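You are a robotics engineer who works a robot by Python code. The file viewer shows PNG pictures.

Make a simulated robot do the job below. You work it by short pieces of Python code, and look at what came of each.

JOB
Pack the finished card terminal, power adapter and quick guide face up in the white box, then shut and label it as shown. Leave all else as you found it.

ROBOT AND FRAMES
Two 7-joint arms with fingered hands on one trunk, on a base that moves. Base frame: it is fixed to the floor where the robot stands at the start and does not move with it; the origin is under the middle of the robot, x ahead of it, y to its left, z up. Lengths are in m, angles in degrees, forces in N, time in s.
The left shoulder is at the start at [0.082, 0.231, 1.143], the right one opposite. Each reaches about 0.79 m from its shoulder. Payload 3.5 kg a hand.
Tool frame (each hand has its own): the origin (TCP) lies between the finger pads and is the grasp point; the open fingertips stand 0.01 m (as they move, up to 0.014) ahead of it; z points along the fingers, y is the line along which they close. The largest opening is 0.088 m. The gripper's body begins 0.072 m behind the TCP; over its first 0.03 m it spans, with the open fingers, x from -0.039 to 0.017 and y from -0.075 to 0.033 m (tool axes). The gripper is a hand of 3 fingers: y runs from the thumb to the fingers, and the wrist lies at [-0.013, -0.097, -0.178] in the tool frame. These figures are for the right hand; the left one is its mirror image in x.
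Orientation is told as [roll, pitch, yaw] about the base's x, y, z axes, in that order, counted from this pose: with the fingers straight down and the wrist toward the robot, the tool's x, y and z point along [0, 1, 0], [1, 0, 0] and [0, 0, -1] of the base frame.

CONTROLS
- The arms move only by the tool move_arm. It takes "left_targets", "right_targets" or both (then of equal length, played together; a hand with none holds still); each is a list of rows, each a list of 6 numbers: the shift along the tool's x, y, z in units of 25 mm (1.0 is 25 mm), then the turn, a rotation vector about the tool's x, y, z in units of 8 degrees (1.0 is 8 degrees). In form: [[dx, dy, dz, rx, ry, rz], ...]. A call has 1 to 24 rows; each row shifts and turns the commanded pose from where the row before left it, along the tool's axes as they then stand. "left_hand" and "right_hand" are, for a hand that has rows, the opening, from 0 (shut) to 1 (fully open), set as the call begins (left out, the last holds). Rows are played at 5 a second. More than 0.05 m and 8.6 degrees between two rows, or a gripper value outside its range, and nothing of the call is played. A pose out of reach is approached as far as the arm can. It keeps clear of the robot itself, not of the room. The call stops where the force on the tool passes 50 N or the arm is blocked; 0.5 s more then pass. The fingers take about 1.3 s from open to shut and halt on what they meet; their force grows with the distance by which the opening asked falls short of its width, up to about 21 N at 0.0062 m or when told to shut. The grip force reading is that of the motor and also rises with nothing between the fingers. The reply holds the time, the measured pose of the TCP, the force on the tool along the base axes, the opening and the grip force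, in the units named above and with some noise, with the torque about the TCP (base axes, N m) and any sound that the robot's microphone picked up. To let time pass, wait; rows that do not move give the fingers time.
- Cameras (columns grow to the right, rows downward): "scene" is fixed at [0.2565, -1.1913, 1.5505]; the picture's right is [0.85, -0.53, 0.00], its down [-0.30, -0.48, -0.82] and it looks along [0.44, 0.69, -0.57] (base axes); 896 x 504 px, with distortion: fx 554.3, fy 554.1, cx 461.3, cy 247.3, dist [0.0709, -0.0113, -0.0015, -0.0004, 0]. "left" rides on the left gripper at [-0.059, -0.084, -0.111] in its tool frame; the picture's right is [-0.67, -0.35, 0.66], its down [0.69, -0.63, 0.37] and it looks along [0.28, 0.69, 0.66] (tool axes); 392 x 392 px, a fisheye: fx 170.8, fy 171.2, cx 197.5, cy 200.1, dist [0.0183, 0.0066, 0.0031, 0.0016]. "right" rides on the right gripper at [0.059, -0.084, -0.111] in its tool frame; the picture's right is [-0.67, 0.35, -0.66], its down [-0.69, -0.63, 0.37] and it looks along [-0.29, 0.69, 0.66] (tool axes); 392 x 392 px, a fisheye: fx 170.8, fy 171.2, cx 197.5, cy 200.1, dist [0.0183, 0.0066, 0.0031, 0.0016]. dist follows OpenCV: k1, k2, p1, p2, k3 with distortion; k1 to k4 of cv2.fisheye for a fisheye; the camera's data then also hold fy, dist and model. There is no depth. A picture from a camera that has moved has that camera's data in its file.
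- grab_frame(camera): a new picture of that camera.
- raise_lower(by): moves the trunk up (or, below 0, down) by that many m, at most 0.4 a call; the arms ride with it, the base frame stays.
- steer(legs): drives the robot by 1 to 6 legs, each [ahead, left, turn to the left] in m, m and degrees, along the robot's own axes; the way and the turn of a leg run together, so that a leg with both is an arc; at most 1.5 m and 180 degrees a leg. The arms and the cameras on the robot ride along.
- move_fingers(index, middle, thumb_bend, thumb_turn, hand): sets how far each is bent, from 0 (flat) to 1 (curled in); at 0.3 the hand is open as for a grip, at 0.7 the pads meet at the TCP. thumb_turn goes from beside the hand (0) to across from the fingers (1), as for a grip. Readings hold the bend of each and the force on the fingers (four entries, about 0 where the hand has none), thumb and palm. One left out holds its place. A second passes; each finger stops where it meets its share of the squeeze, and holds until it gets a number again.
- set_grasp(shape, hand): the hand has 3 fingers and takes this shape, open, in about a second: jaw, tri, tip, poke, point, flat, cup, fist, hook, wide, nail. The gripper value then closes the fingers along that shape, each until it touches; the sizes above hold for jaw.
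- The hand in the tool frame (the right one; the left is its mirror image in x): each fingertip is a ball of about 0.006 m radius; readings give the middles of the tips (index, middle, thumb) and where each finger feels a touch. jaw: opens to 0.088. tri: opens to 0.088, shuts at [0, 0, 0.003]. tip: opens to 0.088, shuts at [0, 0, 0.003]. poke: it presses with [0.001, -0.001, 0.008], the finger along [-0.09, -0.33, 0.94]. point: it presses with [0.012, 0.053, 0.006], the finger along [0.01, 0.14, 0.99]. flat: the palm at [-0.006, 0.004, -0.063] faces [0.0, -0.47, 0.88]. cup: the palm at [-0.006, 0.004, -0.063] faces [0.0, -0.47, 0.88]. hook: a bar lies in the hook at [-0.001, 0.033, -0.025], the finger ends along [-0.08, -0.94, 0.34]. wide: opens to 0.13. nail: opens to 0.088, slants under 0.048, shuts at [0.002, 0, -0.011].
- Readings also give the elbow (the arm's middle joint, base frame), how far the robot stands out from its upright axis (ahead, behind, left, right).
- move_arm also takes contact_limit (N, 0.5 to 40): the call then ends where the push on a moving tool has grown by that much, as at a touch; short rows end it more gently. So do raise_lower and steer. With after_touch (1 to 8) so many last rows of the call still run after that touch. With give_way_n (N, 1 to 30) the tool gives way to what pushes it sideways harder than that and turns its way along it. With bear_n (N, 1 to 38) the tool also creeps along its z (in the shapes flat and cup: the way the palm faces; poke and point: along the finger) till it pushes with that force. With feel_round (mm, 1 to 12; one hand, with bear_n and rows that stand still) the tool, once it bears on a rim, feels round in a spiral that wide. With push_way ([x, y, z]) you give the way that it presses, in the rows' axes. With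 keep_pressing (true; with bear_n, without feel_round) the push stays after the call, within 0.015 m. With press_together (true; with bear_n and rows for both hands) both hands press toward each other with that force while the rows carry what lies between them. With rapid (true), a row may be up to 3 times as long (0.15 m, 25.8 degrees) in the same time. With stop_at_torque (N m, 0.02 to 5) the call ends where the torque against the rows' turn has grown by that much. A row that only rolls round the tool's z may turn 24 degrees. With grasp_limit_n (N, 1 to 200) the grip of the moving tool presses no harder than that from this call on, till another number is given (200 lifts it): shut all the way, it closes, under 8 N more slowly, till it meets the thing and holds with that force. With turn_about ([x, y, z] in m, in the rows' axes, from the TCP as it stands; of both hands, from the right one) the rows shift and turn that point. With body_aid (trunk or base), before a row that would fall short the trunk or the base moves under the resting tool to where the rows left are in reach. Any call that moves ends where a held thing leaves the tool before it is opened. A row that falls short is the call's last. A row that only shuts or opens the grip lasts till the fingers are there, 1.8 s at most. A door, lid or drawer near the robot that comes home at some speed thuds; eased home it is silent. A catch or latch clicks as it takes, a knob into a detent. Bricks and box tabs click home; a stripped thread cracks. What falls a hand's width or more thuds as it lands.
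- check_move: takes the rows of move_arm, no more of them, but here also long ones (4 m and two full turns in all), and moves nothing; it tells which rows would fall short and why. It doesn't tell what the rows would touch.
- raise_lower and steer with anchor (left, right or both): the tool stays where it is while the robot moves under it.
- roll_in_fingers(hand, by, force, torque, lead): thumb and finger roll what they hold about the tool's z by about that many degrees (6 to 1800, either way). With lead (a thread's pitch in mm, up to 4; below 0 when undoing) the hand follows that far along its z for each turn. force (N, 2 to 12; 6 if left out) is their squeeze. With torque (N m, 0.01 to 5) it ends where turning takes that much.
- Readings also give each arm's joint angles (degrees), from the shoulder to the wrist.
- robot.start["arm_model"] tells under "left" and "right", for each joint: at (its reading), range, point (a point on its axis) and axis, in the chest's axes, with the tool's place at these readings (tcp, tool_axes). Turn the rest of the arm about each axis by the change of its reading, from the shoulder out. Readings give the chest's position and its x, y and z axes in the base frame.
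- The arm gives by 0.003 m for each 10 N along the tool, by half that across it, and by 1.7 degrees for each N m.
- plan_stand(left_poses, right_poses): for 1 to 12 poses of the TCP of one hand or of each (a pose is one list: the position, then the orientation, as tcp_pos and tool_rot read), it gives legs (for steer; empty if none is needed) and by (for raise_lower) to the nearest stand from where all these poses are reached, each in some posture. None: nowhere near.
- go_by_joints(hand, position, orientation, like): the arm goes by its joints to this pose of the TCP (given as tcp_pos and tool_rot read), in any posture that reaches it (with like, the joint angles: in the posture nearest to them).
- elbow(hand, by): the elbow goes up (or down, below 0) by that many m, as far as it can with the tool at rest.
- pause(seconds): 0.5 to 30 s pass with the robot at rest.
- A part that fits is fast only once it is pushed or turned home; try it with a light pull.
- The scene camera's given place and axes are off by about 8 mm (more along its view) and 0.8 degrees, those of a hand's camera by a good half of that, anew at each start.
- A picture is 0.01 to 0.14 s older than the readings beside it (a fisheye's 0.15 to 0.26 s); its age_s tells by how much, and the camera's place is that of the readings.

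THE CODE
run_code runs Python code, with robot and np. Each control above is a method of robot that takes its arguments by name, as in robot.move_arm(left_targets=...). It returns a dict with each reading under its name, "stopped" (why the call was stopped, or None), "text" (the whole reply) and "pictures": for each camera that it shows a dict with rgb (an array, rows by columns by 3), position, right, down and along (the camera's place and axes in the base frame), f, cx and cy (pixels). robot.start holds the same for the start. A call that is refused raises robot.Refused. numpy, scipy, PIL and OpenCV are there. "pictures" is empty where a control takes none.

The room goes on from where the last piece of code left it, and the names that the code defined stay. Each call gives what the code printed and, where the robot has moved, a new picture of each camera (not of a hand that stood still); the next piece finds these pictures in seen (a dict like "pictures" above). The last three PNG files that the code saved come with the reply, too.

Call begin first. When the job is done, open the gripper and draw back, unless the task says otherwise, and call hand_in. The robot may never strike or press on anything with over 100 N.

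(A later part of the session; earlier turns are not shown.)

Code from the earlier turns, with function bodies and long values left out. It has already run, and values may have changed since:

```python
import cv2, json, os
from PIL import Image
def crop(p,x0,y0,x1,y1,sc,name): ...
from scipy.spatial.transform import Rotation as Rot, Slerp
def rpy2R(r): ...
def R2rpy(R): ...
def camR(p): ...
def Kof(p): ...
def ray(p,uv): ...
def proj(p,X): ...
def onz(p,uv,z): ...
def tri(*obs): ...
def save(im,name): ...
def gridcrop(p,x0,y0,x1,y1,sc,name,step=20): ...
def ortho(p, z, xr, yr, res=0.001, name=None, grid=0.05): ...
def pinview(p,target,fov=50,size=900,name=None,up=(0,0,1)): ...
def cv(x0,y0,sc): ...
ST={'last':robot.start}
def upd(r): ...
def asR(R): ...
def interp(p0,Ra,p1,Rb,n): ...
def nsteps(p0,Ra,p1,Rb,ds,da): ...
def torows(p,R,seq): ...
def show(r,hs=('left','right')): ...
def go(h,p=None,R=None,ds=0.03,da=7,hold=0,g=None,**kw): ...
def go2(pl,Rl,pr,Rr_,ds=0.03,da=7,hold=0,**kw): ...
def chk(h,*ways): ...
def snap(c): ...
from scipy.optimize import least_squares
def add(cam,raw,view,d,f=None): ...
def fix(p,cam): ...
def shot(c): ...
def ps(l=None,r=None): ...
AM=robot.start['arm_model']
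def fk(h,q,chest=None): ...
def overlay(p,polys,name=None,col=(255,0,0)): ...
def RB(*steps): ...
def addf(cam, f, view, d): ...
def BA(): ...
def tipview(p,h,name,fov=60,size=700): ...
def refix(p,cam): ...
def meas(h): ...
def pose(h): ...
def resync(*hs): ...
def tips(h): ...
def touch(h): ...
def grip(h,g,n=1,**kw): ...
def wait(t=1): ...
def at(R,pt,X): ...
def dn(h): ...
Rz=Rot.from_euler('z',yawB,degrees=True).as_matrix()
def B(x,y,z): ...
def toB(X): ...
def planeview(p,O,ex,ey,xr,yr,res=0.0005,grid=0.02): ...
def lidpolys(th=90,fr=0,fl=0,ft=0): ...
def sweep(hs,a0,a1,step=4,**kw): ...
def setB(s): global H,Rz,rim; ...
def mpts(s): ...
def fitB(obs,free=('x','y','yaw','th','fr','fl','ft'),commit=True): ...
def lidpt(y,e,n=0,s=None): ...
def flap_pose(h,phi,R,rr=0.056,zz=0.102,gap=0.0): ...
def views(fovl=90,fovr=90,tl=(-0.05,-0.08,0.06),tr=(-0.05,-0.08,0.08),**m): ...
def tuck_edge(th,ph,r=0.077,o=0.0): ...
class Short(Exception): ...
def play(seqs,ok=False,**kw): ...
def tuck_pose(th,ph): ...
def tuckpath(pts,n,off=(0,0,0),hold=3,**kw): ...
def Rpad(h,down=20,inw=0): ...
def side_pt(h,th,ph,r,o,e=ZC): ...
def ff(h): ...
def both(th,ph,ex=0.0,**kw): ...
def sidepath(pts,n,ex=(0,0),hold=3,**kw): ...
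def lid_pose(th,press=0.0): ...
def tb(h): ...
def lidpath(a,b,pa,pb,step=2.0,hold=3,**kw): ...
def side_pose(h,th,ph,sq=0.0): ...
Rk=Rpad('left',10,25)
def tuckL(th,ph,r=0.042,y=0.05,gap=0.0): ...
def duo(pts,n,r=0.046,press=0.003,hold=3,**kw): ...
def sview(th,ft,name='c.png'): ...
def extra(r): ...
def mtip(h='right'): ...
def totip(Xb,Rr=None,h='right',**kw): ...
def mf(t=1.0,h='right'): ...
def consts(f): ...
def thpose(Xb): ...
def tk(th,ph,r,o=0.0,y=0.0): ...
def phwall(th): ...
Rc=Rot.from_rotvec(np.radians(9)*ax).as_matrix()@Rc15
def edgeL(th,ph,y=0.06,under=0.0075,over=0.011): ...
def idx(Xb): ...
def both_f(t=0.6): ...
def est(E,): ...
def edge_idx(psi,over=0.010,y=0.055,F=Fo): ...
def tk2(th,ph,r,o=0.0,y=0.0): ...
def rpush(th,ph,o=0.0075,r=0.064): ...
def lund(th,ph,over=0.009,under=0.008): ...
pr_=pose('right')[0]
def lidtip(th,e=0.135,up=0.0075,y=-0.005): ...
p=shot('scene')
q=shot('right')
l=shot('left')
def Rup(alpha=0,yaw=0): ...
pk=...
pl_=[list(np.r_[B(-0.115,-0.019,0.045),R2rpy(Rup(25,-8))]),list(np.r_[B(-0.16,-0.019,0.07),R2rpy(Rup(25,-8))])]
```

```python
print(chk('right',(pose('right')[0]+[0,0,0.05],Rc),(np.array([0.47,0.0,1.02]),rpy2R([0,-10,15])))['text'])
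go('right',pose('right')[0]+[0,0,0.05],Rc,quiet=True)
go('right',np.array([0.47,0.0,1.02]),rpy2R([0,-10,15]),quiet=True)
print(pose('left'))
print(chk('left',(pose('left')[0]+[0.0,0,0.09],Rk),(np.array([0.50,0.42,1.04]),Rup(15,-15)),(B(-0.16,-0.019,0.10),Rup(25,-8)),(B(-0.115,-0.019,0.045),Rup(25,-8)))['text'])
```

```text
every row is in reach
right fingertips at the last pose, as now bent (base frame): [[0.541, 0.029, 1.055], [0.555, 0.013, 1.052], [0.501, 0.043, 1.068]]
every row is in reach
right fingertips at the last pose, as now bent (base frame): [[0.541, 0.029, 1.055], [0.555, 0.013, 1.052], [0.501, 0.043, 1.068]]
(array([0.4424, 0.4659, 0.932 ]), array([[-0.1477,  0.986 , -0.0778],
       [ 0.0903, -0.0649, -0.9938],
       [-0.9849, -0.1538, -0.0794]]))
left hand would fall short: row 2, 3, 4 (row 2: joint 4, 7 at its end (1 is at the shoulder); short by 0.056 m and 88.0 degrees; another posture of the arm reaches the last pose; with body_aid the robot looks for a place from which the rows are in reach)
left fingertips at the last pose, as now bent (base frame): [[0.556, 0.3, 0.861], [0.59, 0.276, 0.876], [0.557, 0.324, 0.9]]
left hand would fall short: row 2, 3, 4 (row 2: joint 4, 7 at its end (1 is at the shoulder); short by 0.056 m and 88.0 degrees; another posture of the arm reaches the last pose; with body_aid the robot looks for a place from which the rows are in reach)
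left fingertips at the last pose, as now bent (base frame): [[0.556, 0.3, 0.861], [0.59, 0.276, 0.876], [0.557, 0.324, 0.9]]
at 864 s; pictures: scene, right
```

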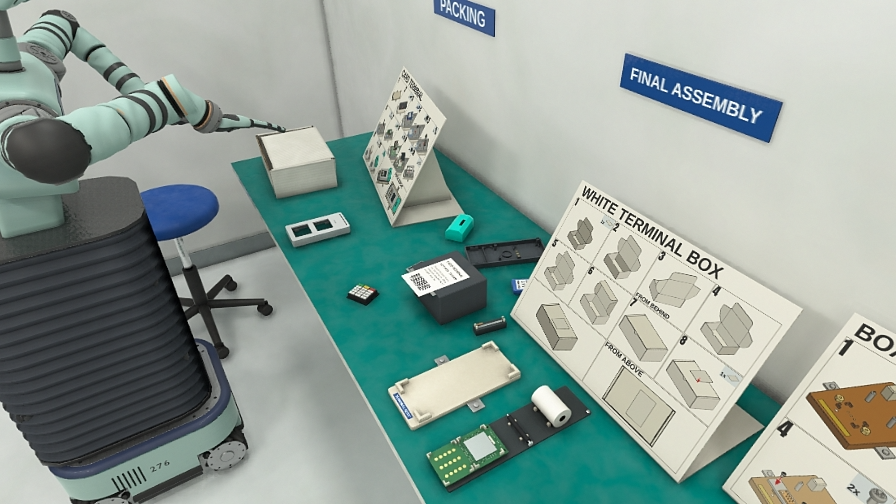

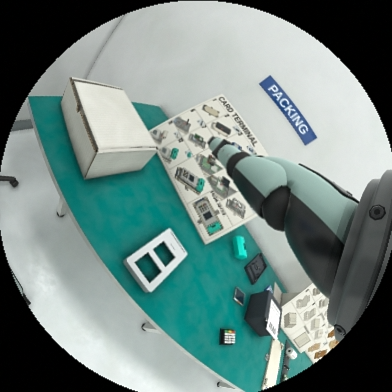

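```python
o=fk('left',ST['last']['left_joint angles']); print(len(o),o[0],o[1]); print(np.array(o[2]).round(3))
print(ST['last']['chest position'],ST['last']['chest axes'],ST['last']['robot x, y, heading'],ST['last']['trunk travel left (down, up)'])
def iksols(h,p,R,shift=(0,0,0),n=25,seed=0):
    rng=np.random.default_rng(seed); lo,hi=np.array(AM[h]['range']).T
    out=[]
    def res(q):
        o=fk(h,q); mid=(lo+hi)/2
        return np.r_[(o[0]+shift-p)*100,Rot.from_matrix(o[1].T@R).as_rotvec()*20,0.25*((q-mid)/((hi-lo)/2))**3]
    for i in range(n):
        s_=least_squares(res,rng.uniform(lo+5,hi-5),bounds=(lo,hi),max_nfev=60)
        if np.linalg.norm(s_.fun[:6])<0.1 and not any(np.abs(s_.x-o_[0]).max()<25 for o_ in out):
            out.append((s_.x,min((s_.x-lo).min(),(hi-s_.x).min()),np.array(fk(h,s_.x)[2])[3]+shift))
    return sorted(out,key=lambda o:-o[1])
import time; t0=time.time()
for h,sh in [('left',(0,-0.1,0)),('right',(0,0,0))]:
    for s_ in iksols(h,B(-0.115,-0.019,0.045),Rup(25,-8),np.array(sh),n=12)[:4]:
        print(h,s_[0].round(0),round(s_[1]),s_[2].round(2))
print(time.time()-t0)
```

```text
4 [0.4395 0.4665 0.9328] [[-0.1447  0.9865 -0.0777]
 [ 0.0881 -0.0654 -0.9939]
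 [-0.9855 -0.1506 -0.0774]]
[[0.113 0.441 1.117]
 [0.132 0.505 1.123]
 [0.151 0.592 1.138]
 [0.214 0.795 1.152]
 [0.27  0.764 1.081]
 [0.356 0.651 0.949]
 [0.385 0.605 0.94 ]]
[0.0751, 0.267, 1.1228] [[0.9855, -0.0102, -0.1695], [0.0103, 0.9999, -0.0006], [0.1695, -0.0012, 0.9855]] [0.0525, 0.2661, -0.5] [-0.2, 0.255]
left [ 105.   55. -100.  113. -134.   70.   64.] 30 [0.4  0.54 1.2 ]
left [ 46.  12. -16. 111. 132. 151. -36.] 13 [0.33 0.43 0.89]
right [ 99.  25. -83.  90.  93. -99. -53.] 48 [0.43 0.03 1.14]
right [ 117.   24. -105.   90. -122.   75.   82.] 42 [0.42 0.06 1.22]
right [ 63.  -0. -33.  89. 130. 146.  -1.] 18 [0.36 0.1  0.95]
6.603092908859253
at 864 s; pictures: none, as the robot has not moved
```

```python
Rmid=Rot.from_euler('z',55,degrees=True).as_matrix()@Rot.from_euler('y',35,degrees=True).as_matrix()@Rot.from_euler('x',-90,degrees=True).as_matrix()@Rup(0)
print(Rmid, Rmid@np.array([0.013,0.097,0.178]))
W1=(np.array([0.50,0.05,1.03]),Rmid); W2=(np.array([0.56,0.10,1.0]),Rup(25,10))
print(chk('right',W1,W2,(B(-0.16,-0.019,0.10),Rup(25,-8)),(B(-0.115,-0.019,0.045),Rup(25,-8)))['text'])
```

```text
[[ 0.329   0.8192  0.4698]
 [ 0.4698 -0.5736  0.671 ]
 [ 0.8192 -0.     -0.5736]] [ 0.1674  0.0699 -0.0914]
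right hand would fall short: row 2, 3, 4 (row 2: joint 1, 4, 7 at its end (1 is at the shoulder); short by 0.085 m and 119.0 degrees; another posture of the arm reaches the last pose; with body_aid the robot looks for a place from which the rows are in reach)
right fingertips at the last pose, as now bent (base frame): [[0.554, 0.279, 0.863], [0.558, 0.298, 0.854], [0.548, 0.256, 0.901]]
right hand would fall short: row 2, 3, 4 (row 2: joint 1, 4, 7 at its end (1 is at the shoulder); short by 0.085 m and 119.0 degrees; another posture of the arm reaches the last pose; with body_aid the robot looks for a place from which the rows are in reach)
right fingertips at the last pose, as now bent (base frame): [[0.554, 0.279, 0.863], [0.558, 0.298, 0.854], [0.548, 0.256, 0.901]]
at 864 s; pictures: scene
```

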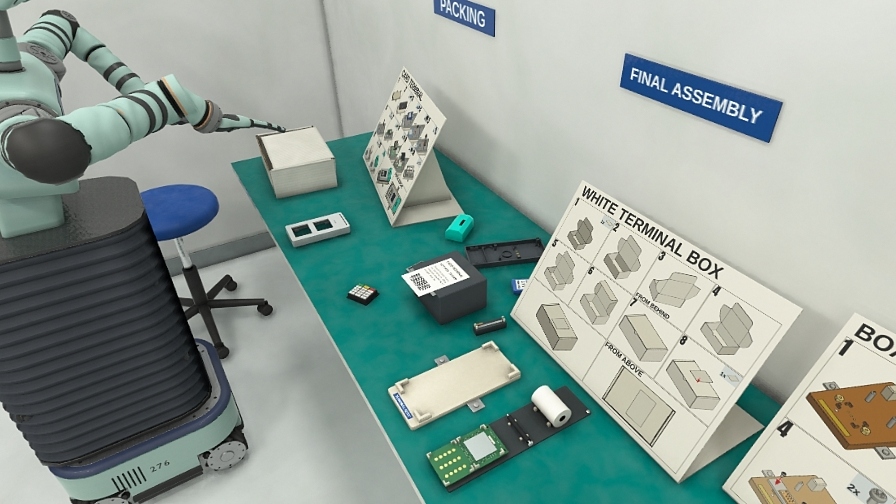

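```python
def ik1(h,p,R,q0,shift=(0,0,0)):
    lo,hi=np.array(AM[h]['range']).T; mid=(lo+hi)/2
    def res(q):
        o=fk(h,q)
        return np.r_[(o[0]+shift-p)*100,Rot.from_matrix(o[1].T@R).as_rotvec()*20,0.25*((q-mid)/((hi-lo)/2))**3]
    s_=least_squares(res,np.clip(q0,lo+1,hi-1),bounds=(lo,hi),max_nfev=80)
    return s_.x.round(0),round(np.linalg.norm(s_.fun[:6]),2),round(min((s_.x-lo).min(),(hi-s_.x).min())),(np.array(fk(h,s_.x)[2])[3]+shift).round(2)
qq=np.array([99,25,-83,90,93,-99,-53.])
for bx,by in [(0.0,-0.2),(0.0,-0.35),(0.05,-0.35),(-0.05,-0.3),(0.05,-0.45)]:
    sh=np.array([bx-0.0525,by-0.2661,0])
    print(bx,by,ik1('right',np.array([0.632,-0.438,0.874]),Rup(3),qq,sh),'|',ik1('right',np.array([0.55,-0.438,0.93]),Rup(3),qq,sh))
```

```text
0.0 -0.2 (array([ 62.,  59., -66., 103.,  42., -67., -86.]), np.float64(0.0), 41, array([ 0.28, -0.64,  1.04])) | (array([ 53.,  67., -54., 126.,  50., -85., -80.]), np.float64(0.0), 18, array([ 0.24, -0.68,  1.05]))
0.0 -0.35 (array([ 69.,  36., -68.,  95.,  43., -86., -75.]), np.float64(0.0), 49, array([ 0.34, -0.68,  1.01])) | (array([  81.,   45.,  -79.,  118.,   58., -103.,  -52.]), np.float64(0.0), 26, array([ 0.35, -0.71,  1.08]))
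0.05 -0.35 (array([ 66.,  38., -70., 107.,  44., -96., -66.]), np.float64(0.0), 37, array([ 0.38, -0.7 ,  1.  ])) | (array([  86.,   45.,  -87.,  128.,   63., -111.,  -38.]), np.float64(0.0), 16, array([ 0.4, -0.7,  1.1]))
-0.05 -0.3 (array([ 71.,  40., -68.,  86.,  43., -72., -86.]), np.float64(0.0), 58, array([ 0.29, -0.65,  1.03])) | (array([ 73.,  50., -69., 112.,  53., -91., -70.]), np.float64(0.0), 32, array([ 0.28, -0.69,  1.06]))
0.05 -0.45 (array([ 77.,  22., -77.,  93.,  49., -99., -58.]), np.float64(0.0), 45, array([ 0.41, -0.71,  1.02])) | (array([  99.,   26.,  -94.,  113.,   72., -110.,  -28.]), np.float64(0.0), 31, array([ 0.43, -0.69,  1.13]))
at 864 s; pictures: none, as the robot has not moved
```

```python
r=robot.steer(legs=[[-0.09,0,0],[0,-0.565,0.5]]); upd(r); resync(); print(r['stopped'], r['robot x, y, heading'])
upd(robot.set_grasp(shape='jaw',hand='right')); wait(1)
upd(robot.set_grasp(shape='flat',hand='left')); wait(0.5)
resync(); print(pose('right')[0],pose('left')[0])
q0=np.array(ST['last']['right_joint angles']); 
qt=ik1('right',np.array([0.52,-0.438,1.0]),Rup(10),qq); print(q0,qt)
for u in np.linspace(0,1,7):
    o=fk('right',q0+(qt[0]-q0)*u); print(o[0].round(3),R2rpy(o[1]).round(0))
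```

```text
None [-0.0393, -0.2849, -0.0]
[ 0.3811 -0.5459  1.0214] [ 0.3466 -0.0843  0.9318]
[ 27.8 106.1  -8.2 141.5  85.6 -58.6  70.9] (array([ 89.,  61., -74., 122.,  77., -95., -65.]), np.float64(0.0), 22, array([ 0.28, -0.7 ,  1.15]))
[ 0.377 -0.547  1.024] [ -0. -10.  16.]
[ 0.399 -0.562  1.01 ] [-16.  -7.  33.]
[ 0.424 -0.563  0.996] [-31.   2.  50.]
[ 0.45  -0.549  0.987] [-43.  16.  68.]
[ 0.477 -0.521  0.985] [-52.  36.  85.]
[ 0.502 -0.482  0.99 ] [-54.  59. 106.]
[ 0.52  -0.436  1.001] [   0.   80. -180.]
at 872 s; pictures: scene, right, left
```

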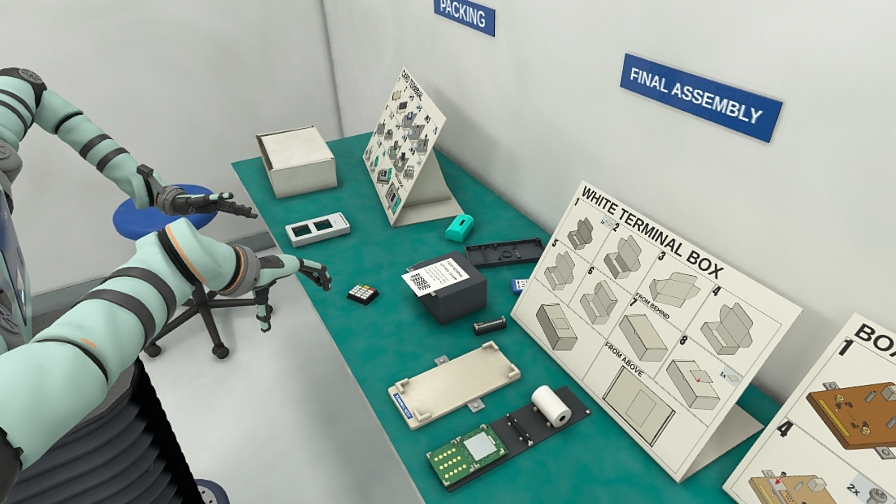

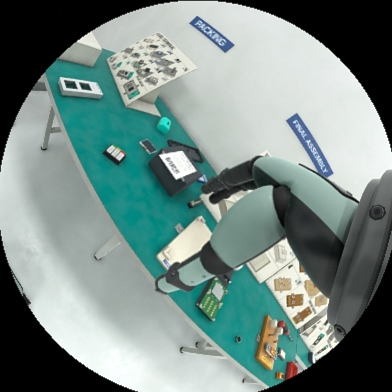

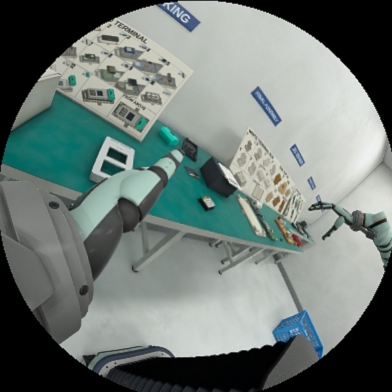

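```python
ways=[]
for u in np.linspace(0,1,5)[1:]:
    o=fk('right',q0+(qt[0]-q0)*u); ways.append((o[0]+[0.01,0,0.02],o[1]))
ways[-1]=(np.array([0.53,-0.438,1.0]),Rup(10))
t_=chk('right',*ways)['text']
if 'every row is in reach' in t_:
    for w in ways: go('right',*w,quiet=True)
    wait(1); print(ST['last']['right_joint angles'], meas('right'))
    q=shot('right'); pinview(q,np.array([0.68,-0.44,0.875]),fov=70,size=900,name='b.png')
```

```text
every row is in reach
right fingertips at the last pose, as now bent (base frame): [[0.522, -0.444, 0.95], [0.523, -0.43, 0.95], [0.539, -0.439, 1.049]]
[74.5, 55.4, -55.8, 120.7, 77.4, -107.8, -69.3] (array([ 0.5294, -0.4383,  0.9986]), array([[-0.0033, -0.1719,  0.9851],
       [-1.    , -0.0021, -0.0037],
       [ 0.0027, -0.9851, -0.1719]]))
at 882 s; pictures: scene, right, b.png
```

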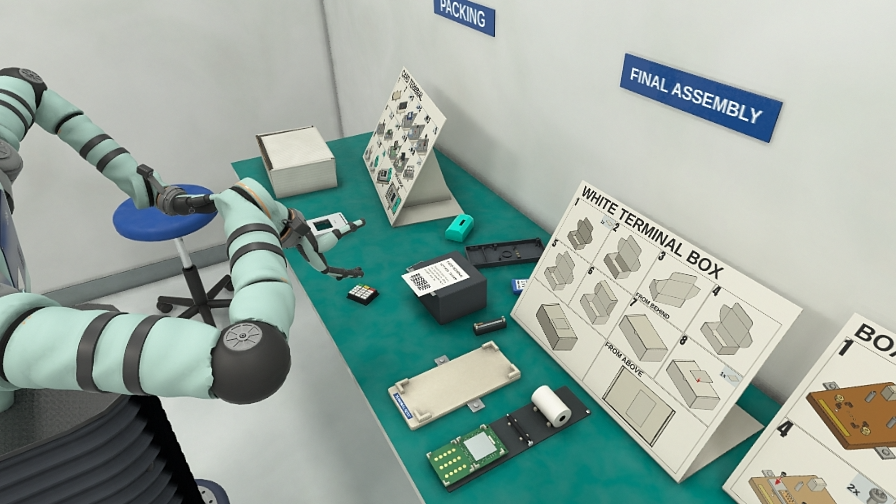

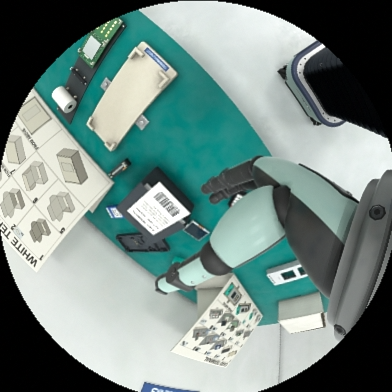

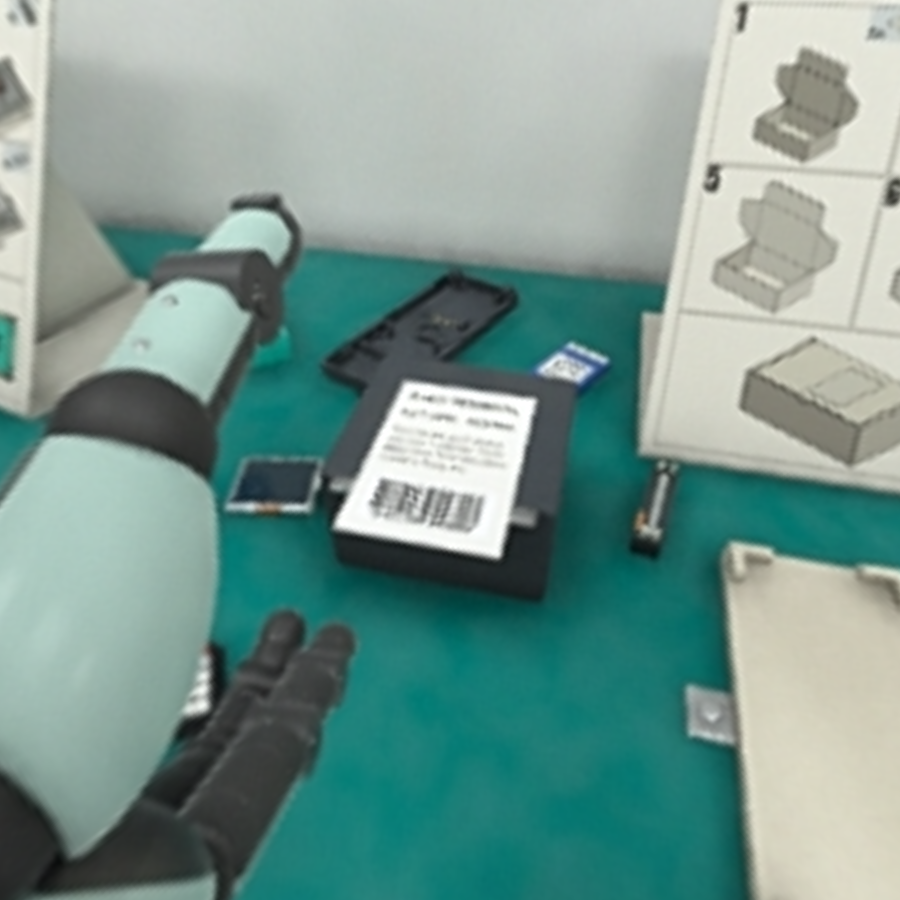

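```python
S1=shot('right')
w=(np.array([0.66,-0.66,0.99]),Rup(-5,-35))
t_=chk('right',(np.array([0.56,-0.55,1.0]),Rup(5,-15)),w)['text']
if 'every row is in reach' in t_:
    go('right',np.array([0.56,-0.55,1.0]),Rup(5,-15),quiet=True); go('right',*w,hold=3,quiet=True)
    q=shot('right'); S2=q; pinview(q,np.array([0.80,-0.80,0.88]),fov=100,size=1200,name='b.png')
```

```text
every row is in reach
right fingertips at the last pose, as now bent (base frame): [[0.662, -0.668, 0.941], [0.671, -0.657, 0.941], [0.657, -0.659, 1.04]]
at 887 s; pictures: scene, right, b.png
```

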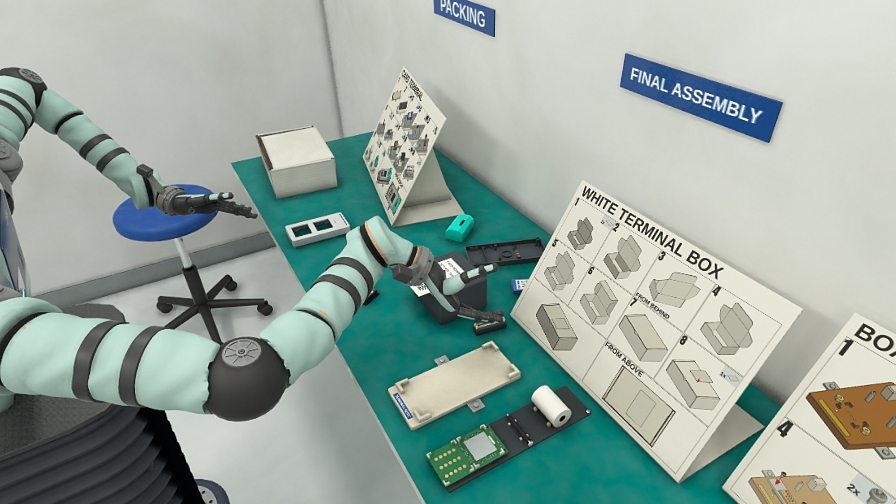

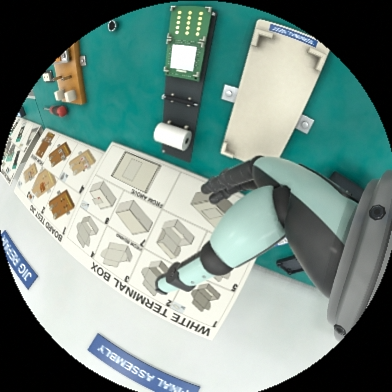

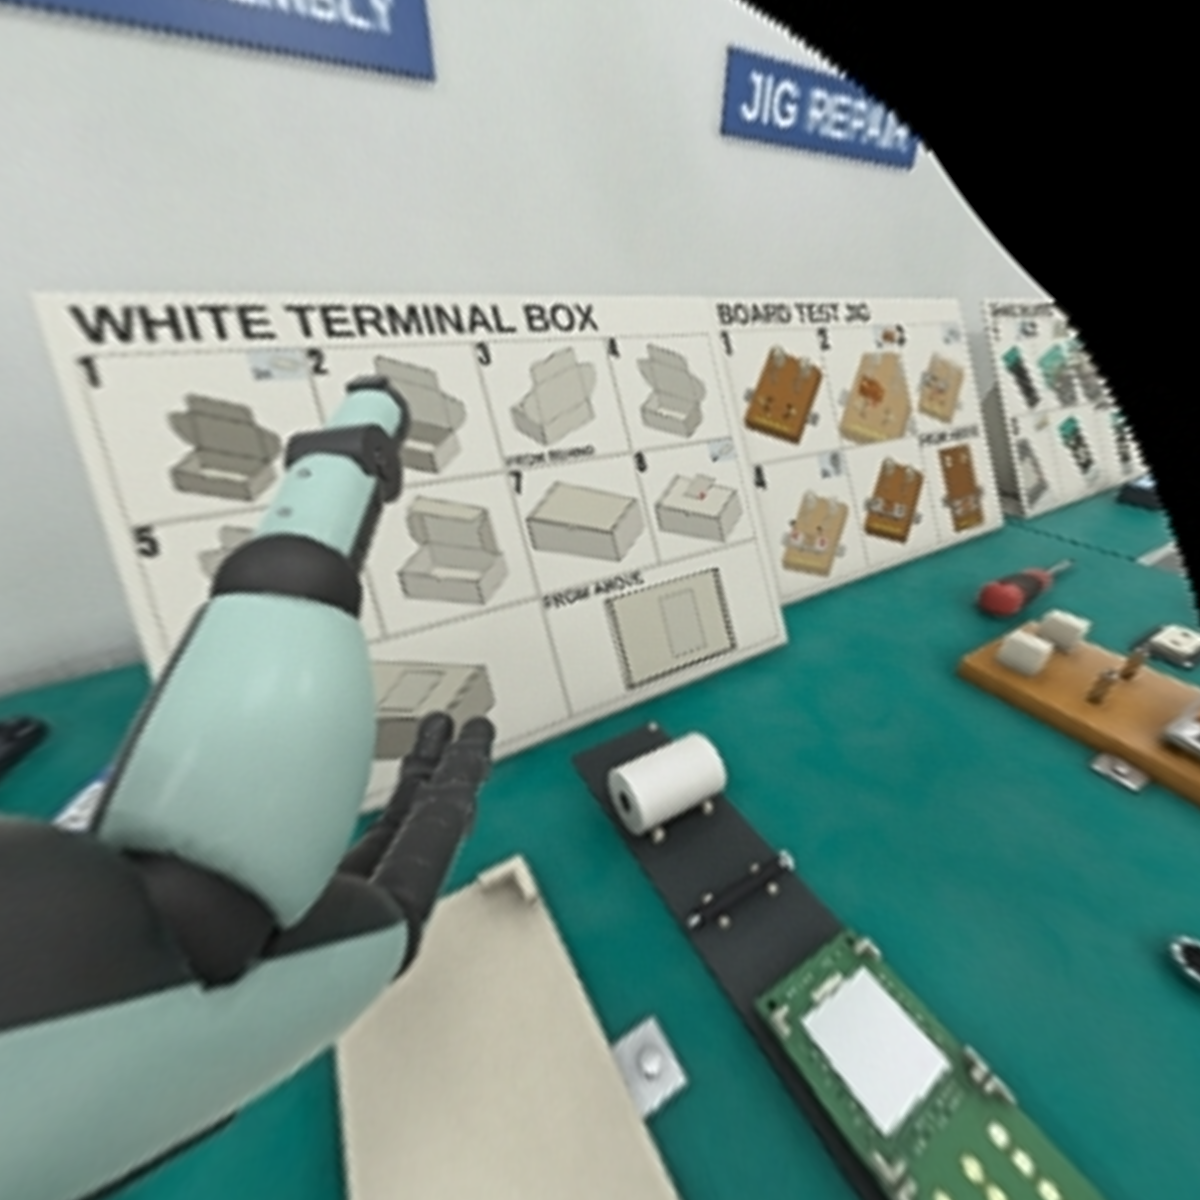

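```python
go('right',np.array([0.56,-0.55,1.0]),Rup(5,-15),quiet=True); go('right',np.array([0.56,-0.438,0.96]),Rup(5,0),hold=3,quiet=True)
fs=[shot('scene') for i in range(6)]
Sv=dict(fs[0]); Sv['rgb']=np.mean([f_['rgb'].astype(float) for f_ in fs],0).round().astype(np.uint8)
cr=Sv['rgb'][355:460,590:695]
Image.fromarray(cv2.resize(cr,None,fx=10,fy=10,interpolation=cv2.INTER_CUBIC)).save('a.png')
cr=Sv['rgb'][295:365,525:595]
Image.fromarray(cv2.resize(cr,None,fx=12,fy=12,interpolation=cv2.INTER_CUBIC)).save('b.png')
```

```text
at 892 s; pictures: scene, right, a.png, b.png
```

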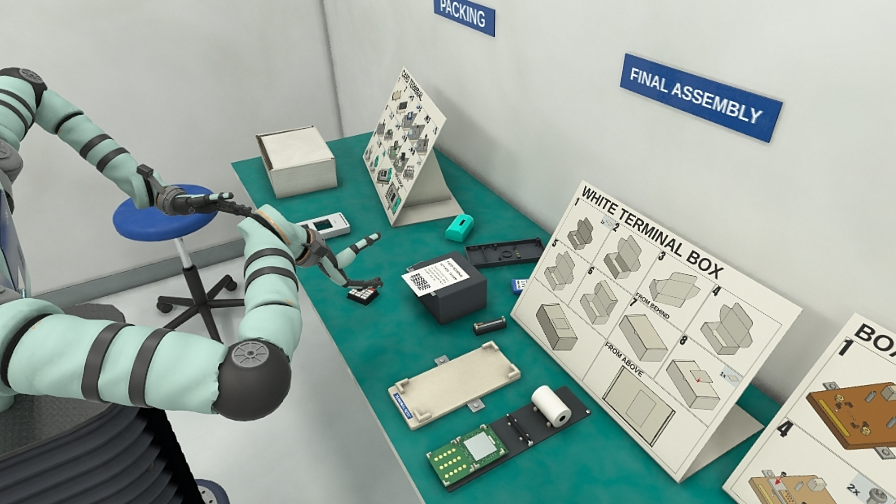

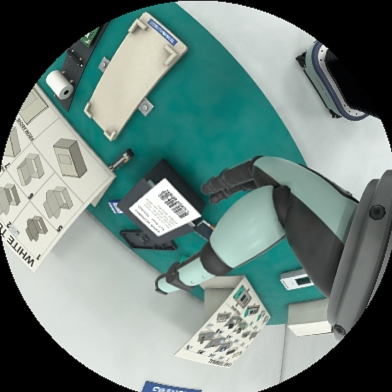

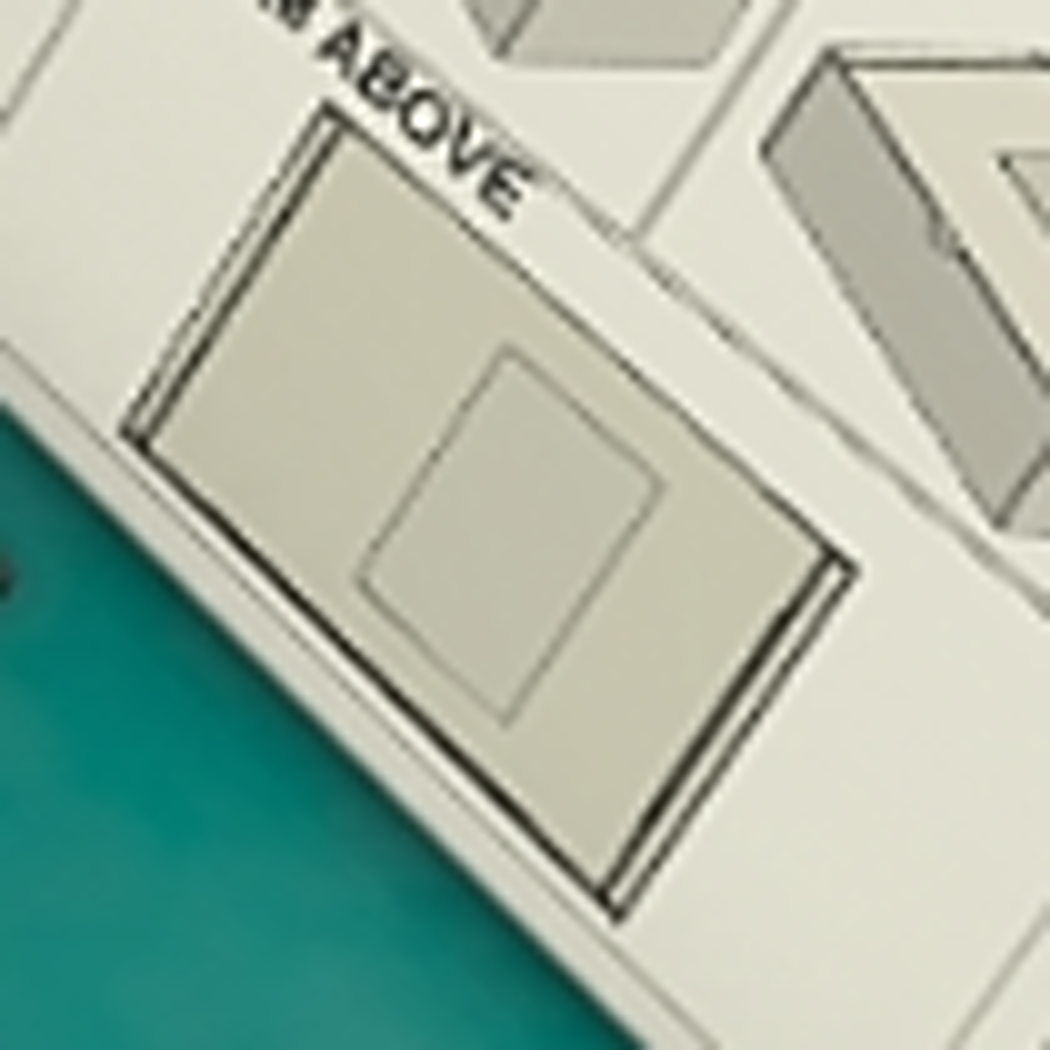

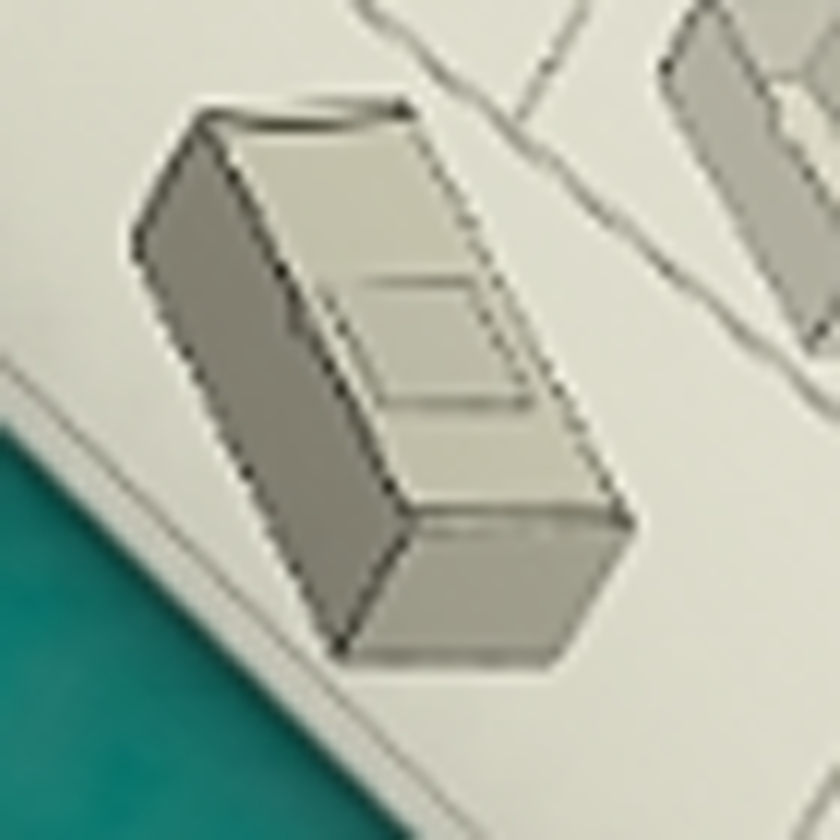

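```python
def sp(u,v): return np.array([590+(u+0.5)/10-0.5,355+(v+0.5)/10-0.5])
def nrm(uv):
    d=ray(Sv,uv); d=d[1] if isinstance(d,tuple) else d
    c=np.array([Sv['right'],Sv['down'],Sv['along']])@d; return c[:2]/c[2]
bx_=np.array([nrm(sp(*a)) for a in [(326,102),(859,570),(618,922),(121,431)]])
Hh=cv2.getPerspectiveTransform(bx_.astype(np.float32),np.float32([[0,0.128],[0,-0.128],[-0.165,-0.128],[-0.165,0.128]]))
lb=np.array([nrm(sp(*a)) for a in [(507,345),(664,484),(506,726),(357,580)]])
o=cv2.perspectiveTransform(lb[None].astype(np.float32),Hh)[0]; print(o.round(4), o.mean(0))
S3=shot('right')
ortho(S1,0.875,(0.58,0.78),(-0.54,-0.34),0.00025,'a.png',0.02)
ortho(S3,0.875,(0.58,0.78),(-0.54,-0.34),0.00025,'b.png',0.02)
ortho(Sv,0.875,(0.58,0.78),(-0.54,-0.34),0.00025,'c.png',0.02)
```

```text
[[-0.0255  0.0177]
 [-0.0251 -0.0572]
 [-0.1399 -0.0581]
 [-0.1394  0.017 ]] [-0.0825 -0.0202]
at 894 s; pictures: a.png, b.png, c.png
```

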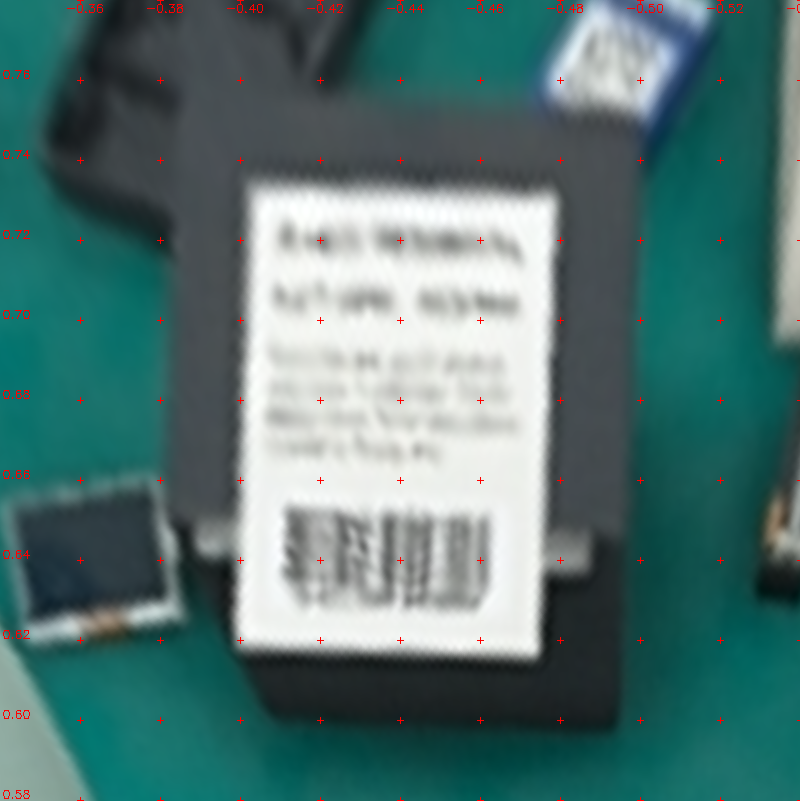

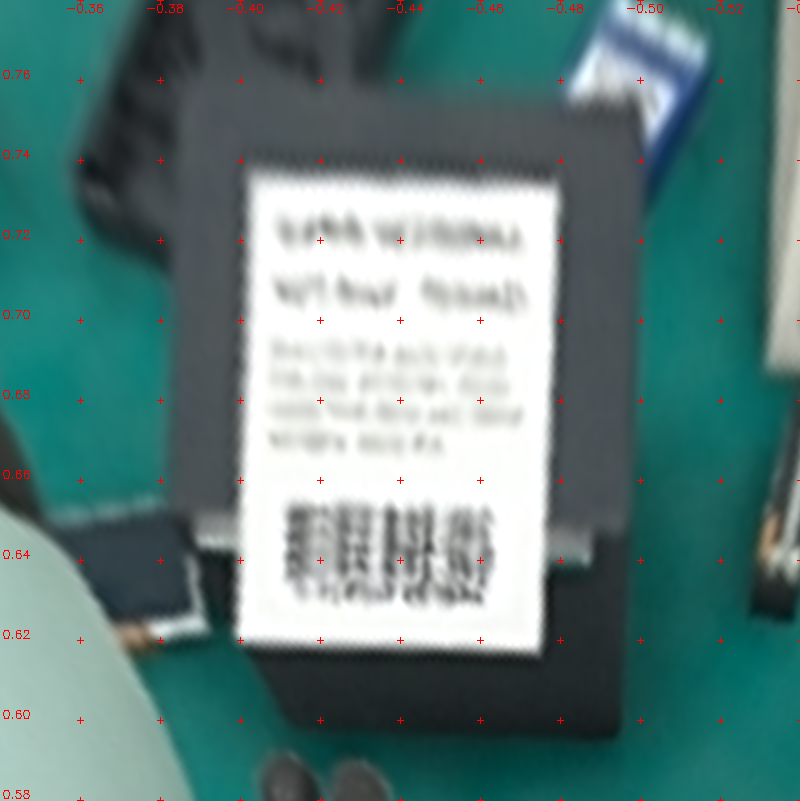

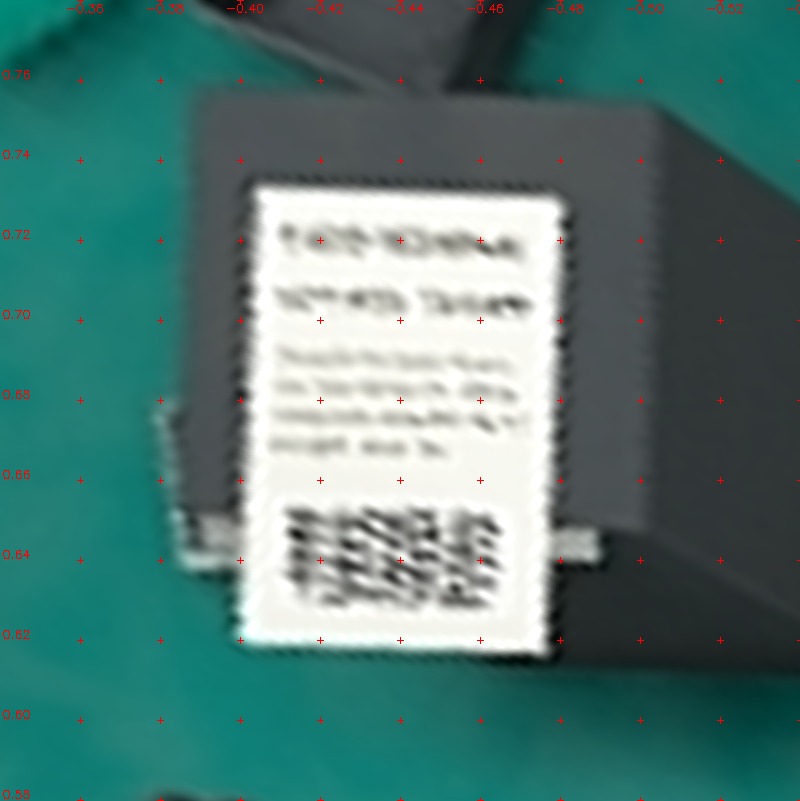

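```python
Rl_=Rup(0,-1.8)
grip('right',0.3,1); wait(0.6); print(ST['last']['right_fingertips'])
print(chk('right',(np.array([0.585,-0.436,0.90]),Rl_),(np.array([0.595,-0.436,0.876]),Rl_),(np.array([0.624,-0.437,0.876]),Rl_))['text'])
go('right',np.array([0.585,-0.436,0.90]),Rl_,ds=0.02,quiet=True)
go('right',np.array([0.597,-0.436,0.876]),Rl_,ds=0.01,hold=3,quiet=True)
print(meas('right'), tips('right'))
p=shot('scene'); pinview(p,np.array([0.61,-0.437,0.87]),fov=16,size=900,name='a.png')
q=shot('right'); S4=q; pinview(q,np.array([0.63,-0.437,0.876]),fov=70,size=900,name='b.png')
ortho(S4,0.876,(0.58,0.78),(-0.54,-0.34),0.00025,'c.png',0.02)
```

```text
[[0.0049, 0.0185, 0.0033], [-0.0091, 0.0193, 0.0029], [0.0002, -0.0201, 0.002]]
every row is in reach
right fingertips at the last pose, as now bent (base frame): [[0.627, -0.442, 0.857], [0.628, -0.428, 0.856], [0.626, -0.437, 0.896]]
every row is in reach
right fingertips at the last pose, as now bent (base frame): [[0.627, -0.442, 0.857], [0.628, -0.428, 0.856], [0.626, -0.437, 0.896]]
(array([ 0.5979, -0.4348,  0.8766]), array([[-0.0297,  0.0016,  0.9996],
       [-0.9996,  0.0006, -0.0297],
       [-0.0006, -1.    ,  0.0016]])) [[ 0.6011 -0.4398  0.8581]
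 [ 0.6011 -0.4258  0.8573]
 [ 0.5999 -0.4351  0.8967]]
at 901 s; pictures: scene, right, a.png, b.png, c.png
```

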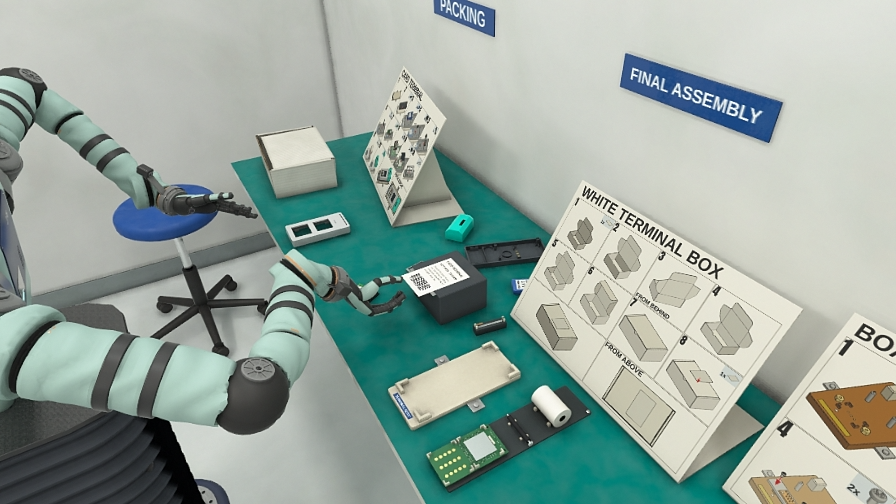

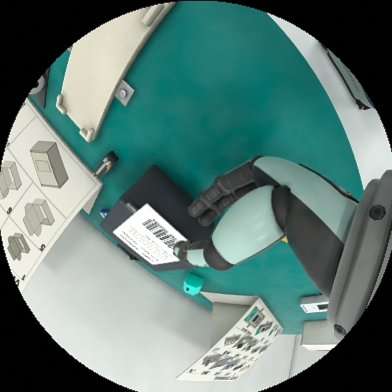

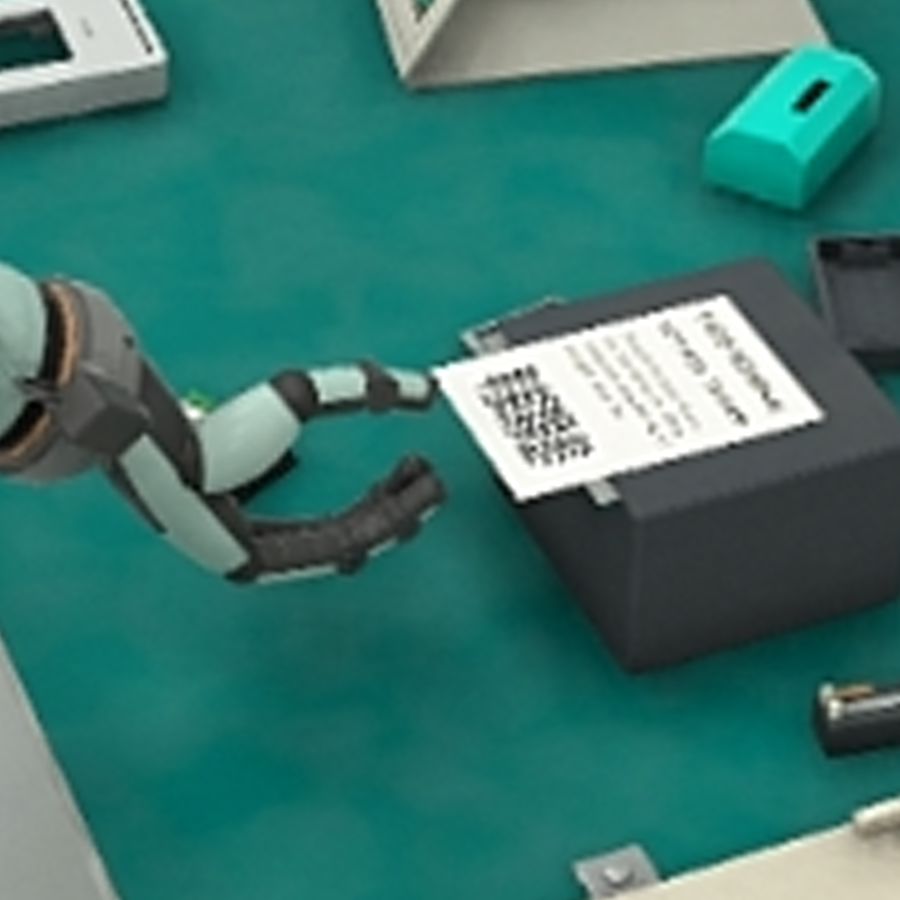

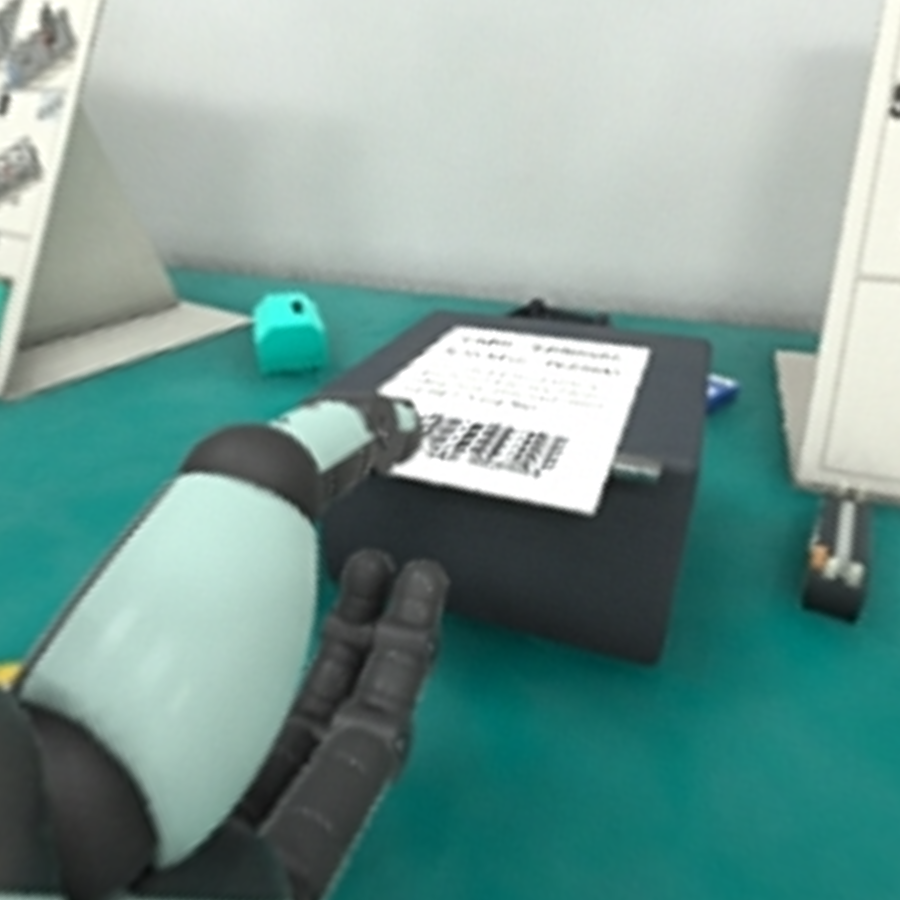

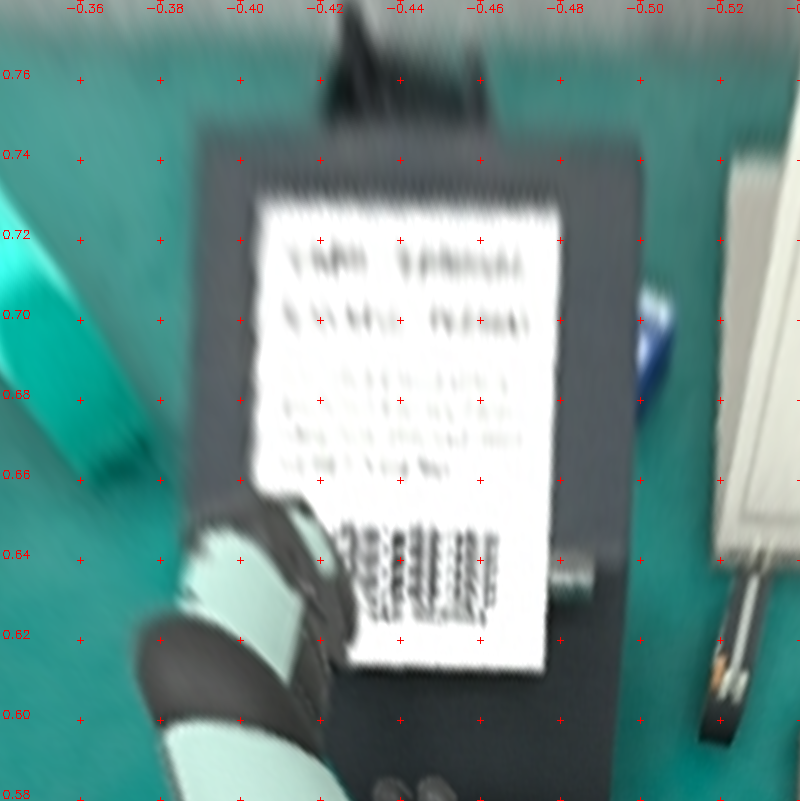

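```python
go('right',np.array([0.61,-0.438,0.8735]),Rl_,ds=0.008,quiet=True)
r_=go('right',np.array([0.626,-0.4385,0.8735]),Rl_,ds=0.004,hold=2,quiet=True)
print(meas('right')[0], ff('right'))
f0=mf(1)
grip('right',0.08,1,grasp_limit_n=10); print(ST['last']['right_fingertips'], ff('right'))
grip('right',0.0,2,grasp_limit_n=10); wait(1)
print(mf(1)-f0); print(ST['last']['right_fingertips'],ST['last']['right_finger forces'],ST['last'].get('right_touch'))
p=shot('scene'); pinview(p,np.array([0.64,-0.437,0.87]),fov=16,size=900,name='a.png')
q=shot('right'); S5=q; pinview(q,np.array([0.65,-0.437,0.876]),fov=60,size=900,name='b.png')
```

```text
[ 0.626  -0.4408  0.8738] 0.2
[[0.0055, 0.0071, 0.0035], [-0.0091, 0.0086, 0.003], [0.0001, -0.0102, 0.0033]] 0.0
[ 0.87 -0.94  2.43]
[[0.0051, 0.0035, 0.0029], [-0.0095, 0.0032, 0.0032], [-0.0002, -0.0051, 0.0029]] [4.0, 3.1, 0.0, 0.0, 9.7, 0.0] [[0.005, -0.0014, 0.0039], [-0.0095, -0.0003, 0.0033], [0.0008, -0.0011, 0.0032]]
at 908 s; pictures: scene, right, a.png, b.png
```

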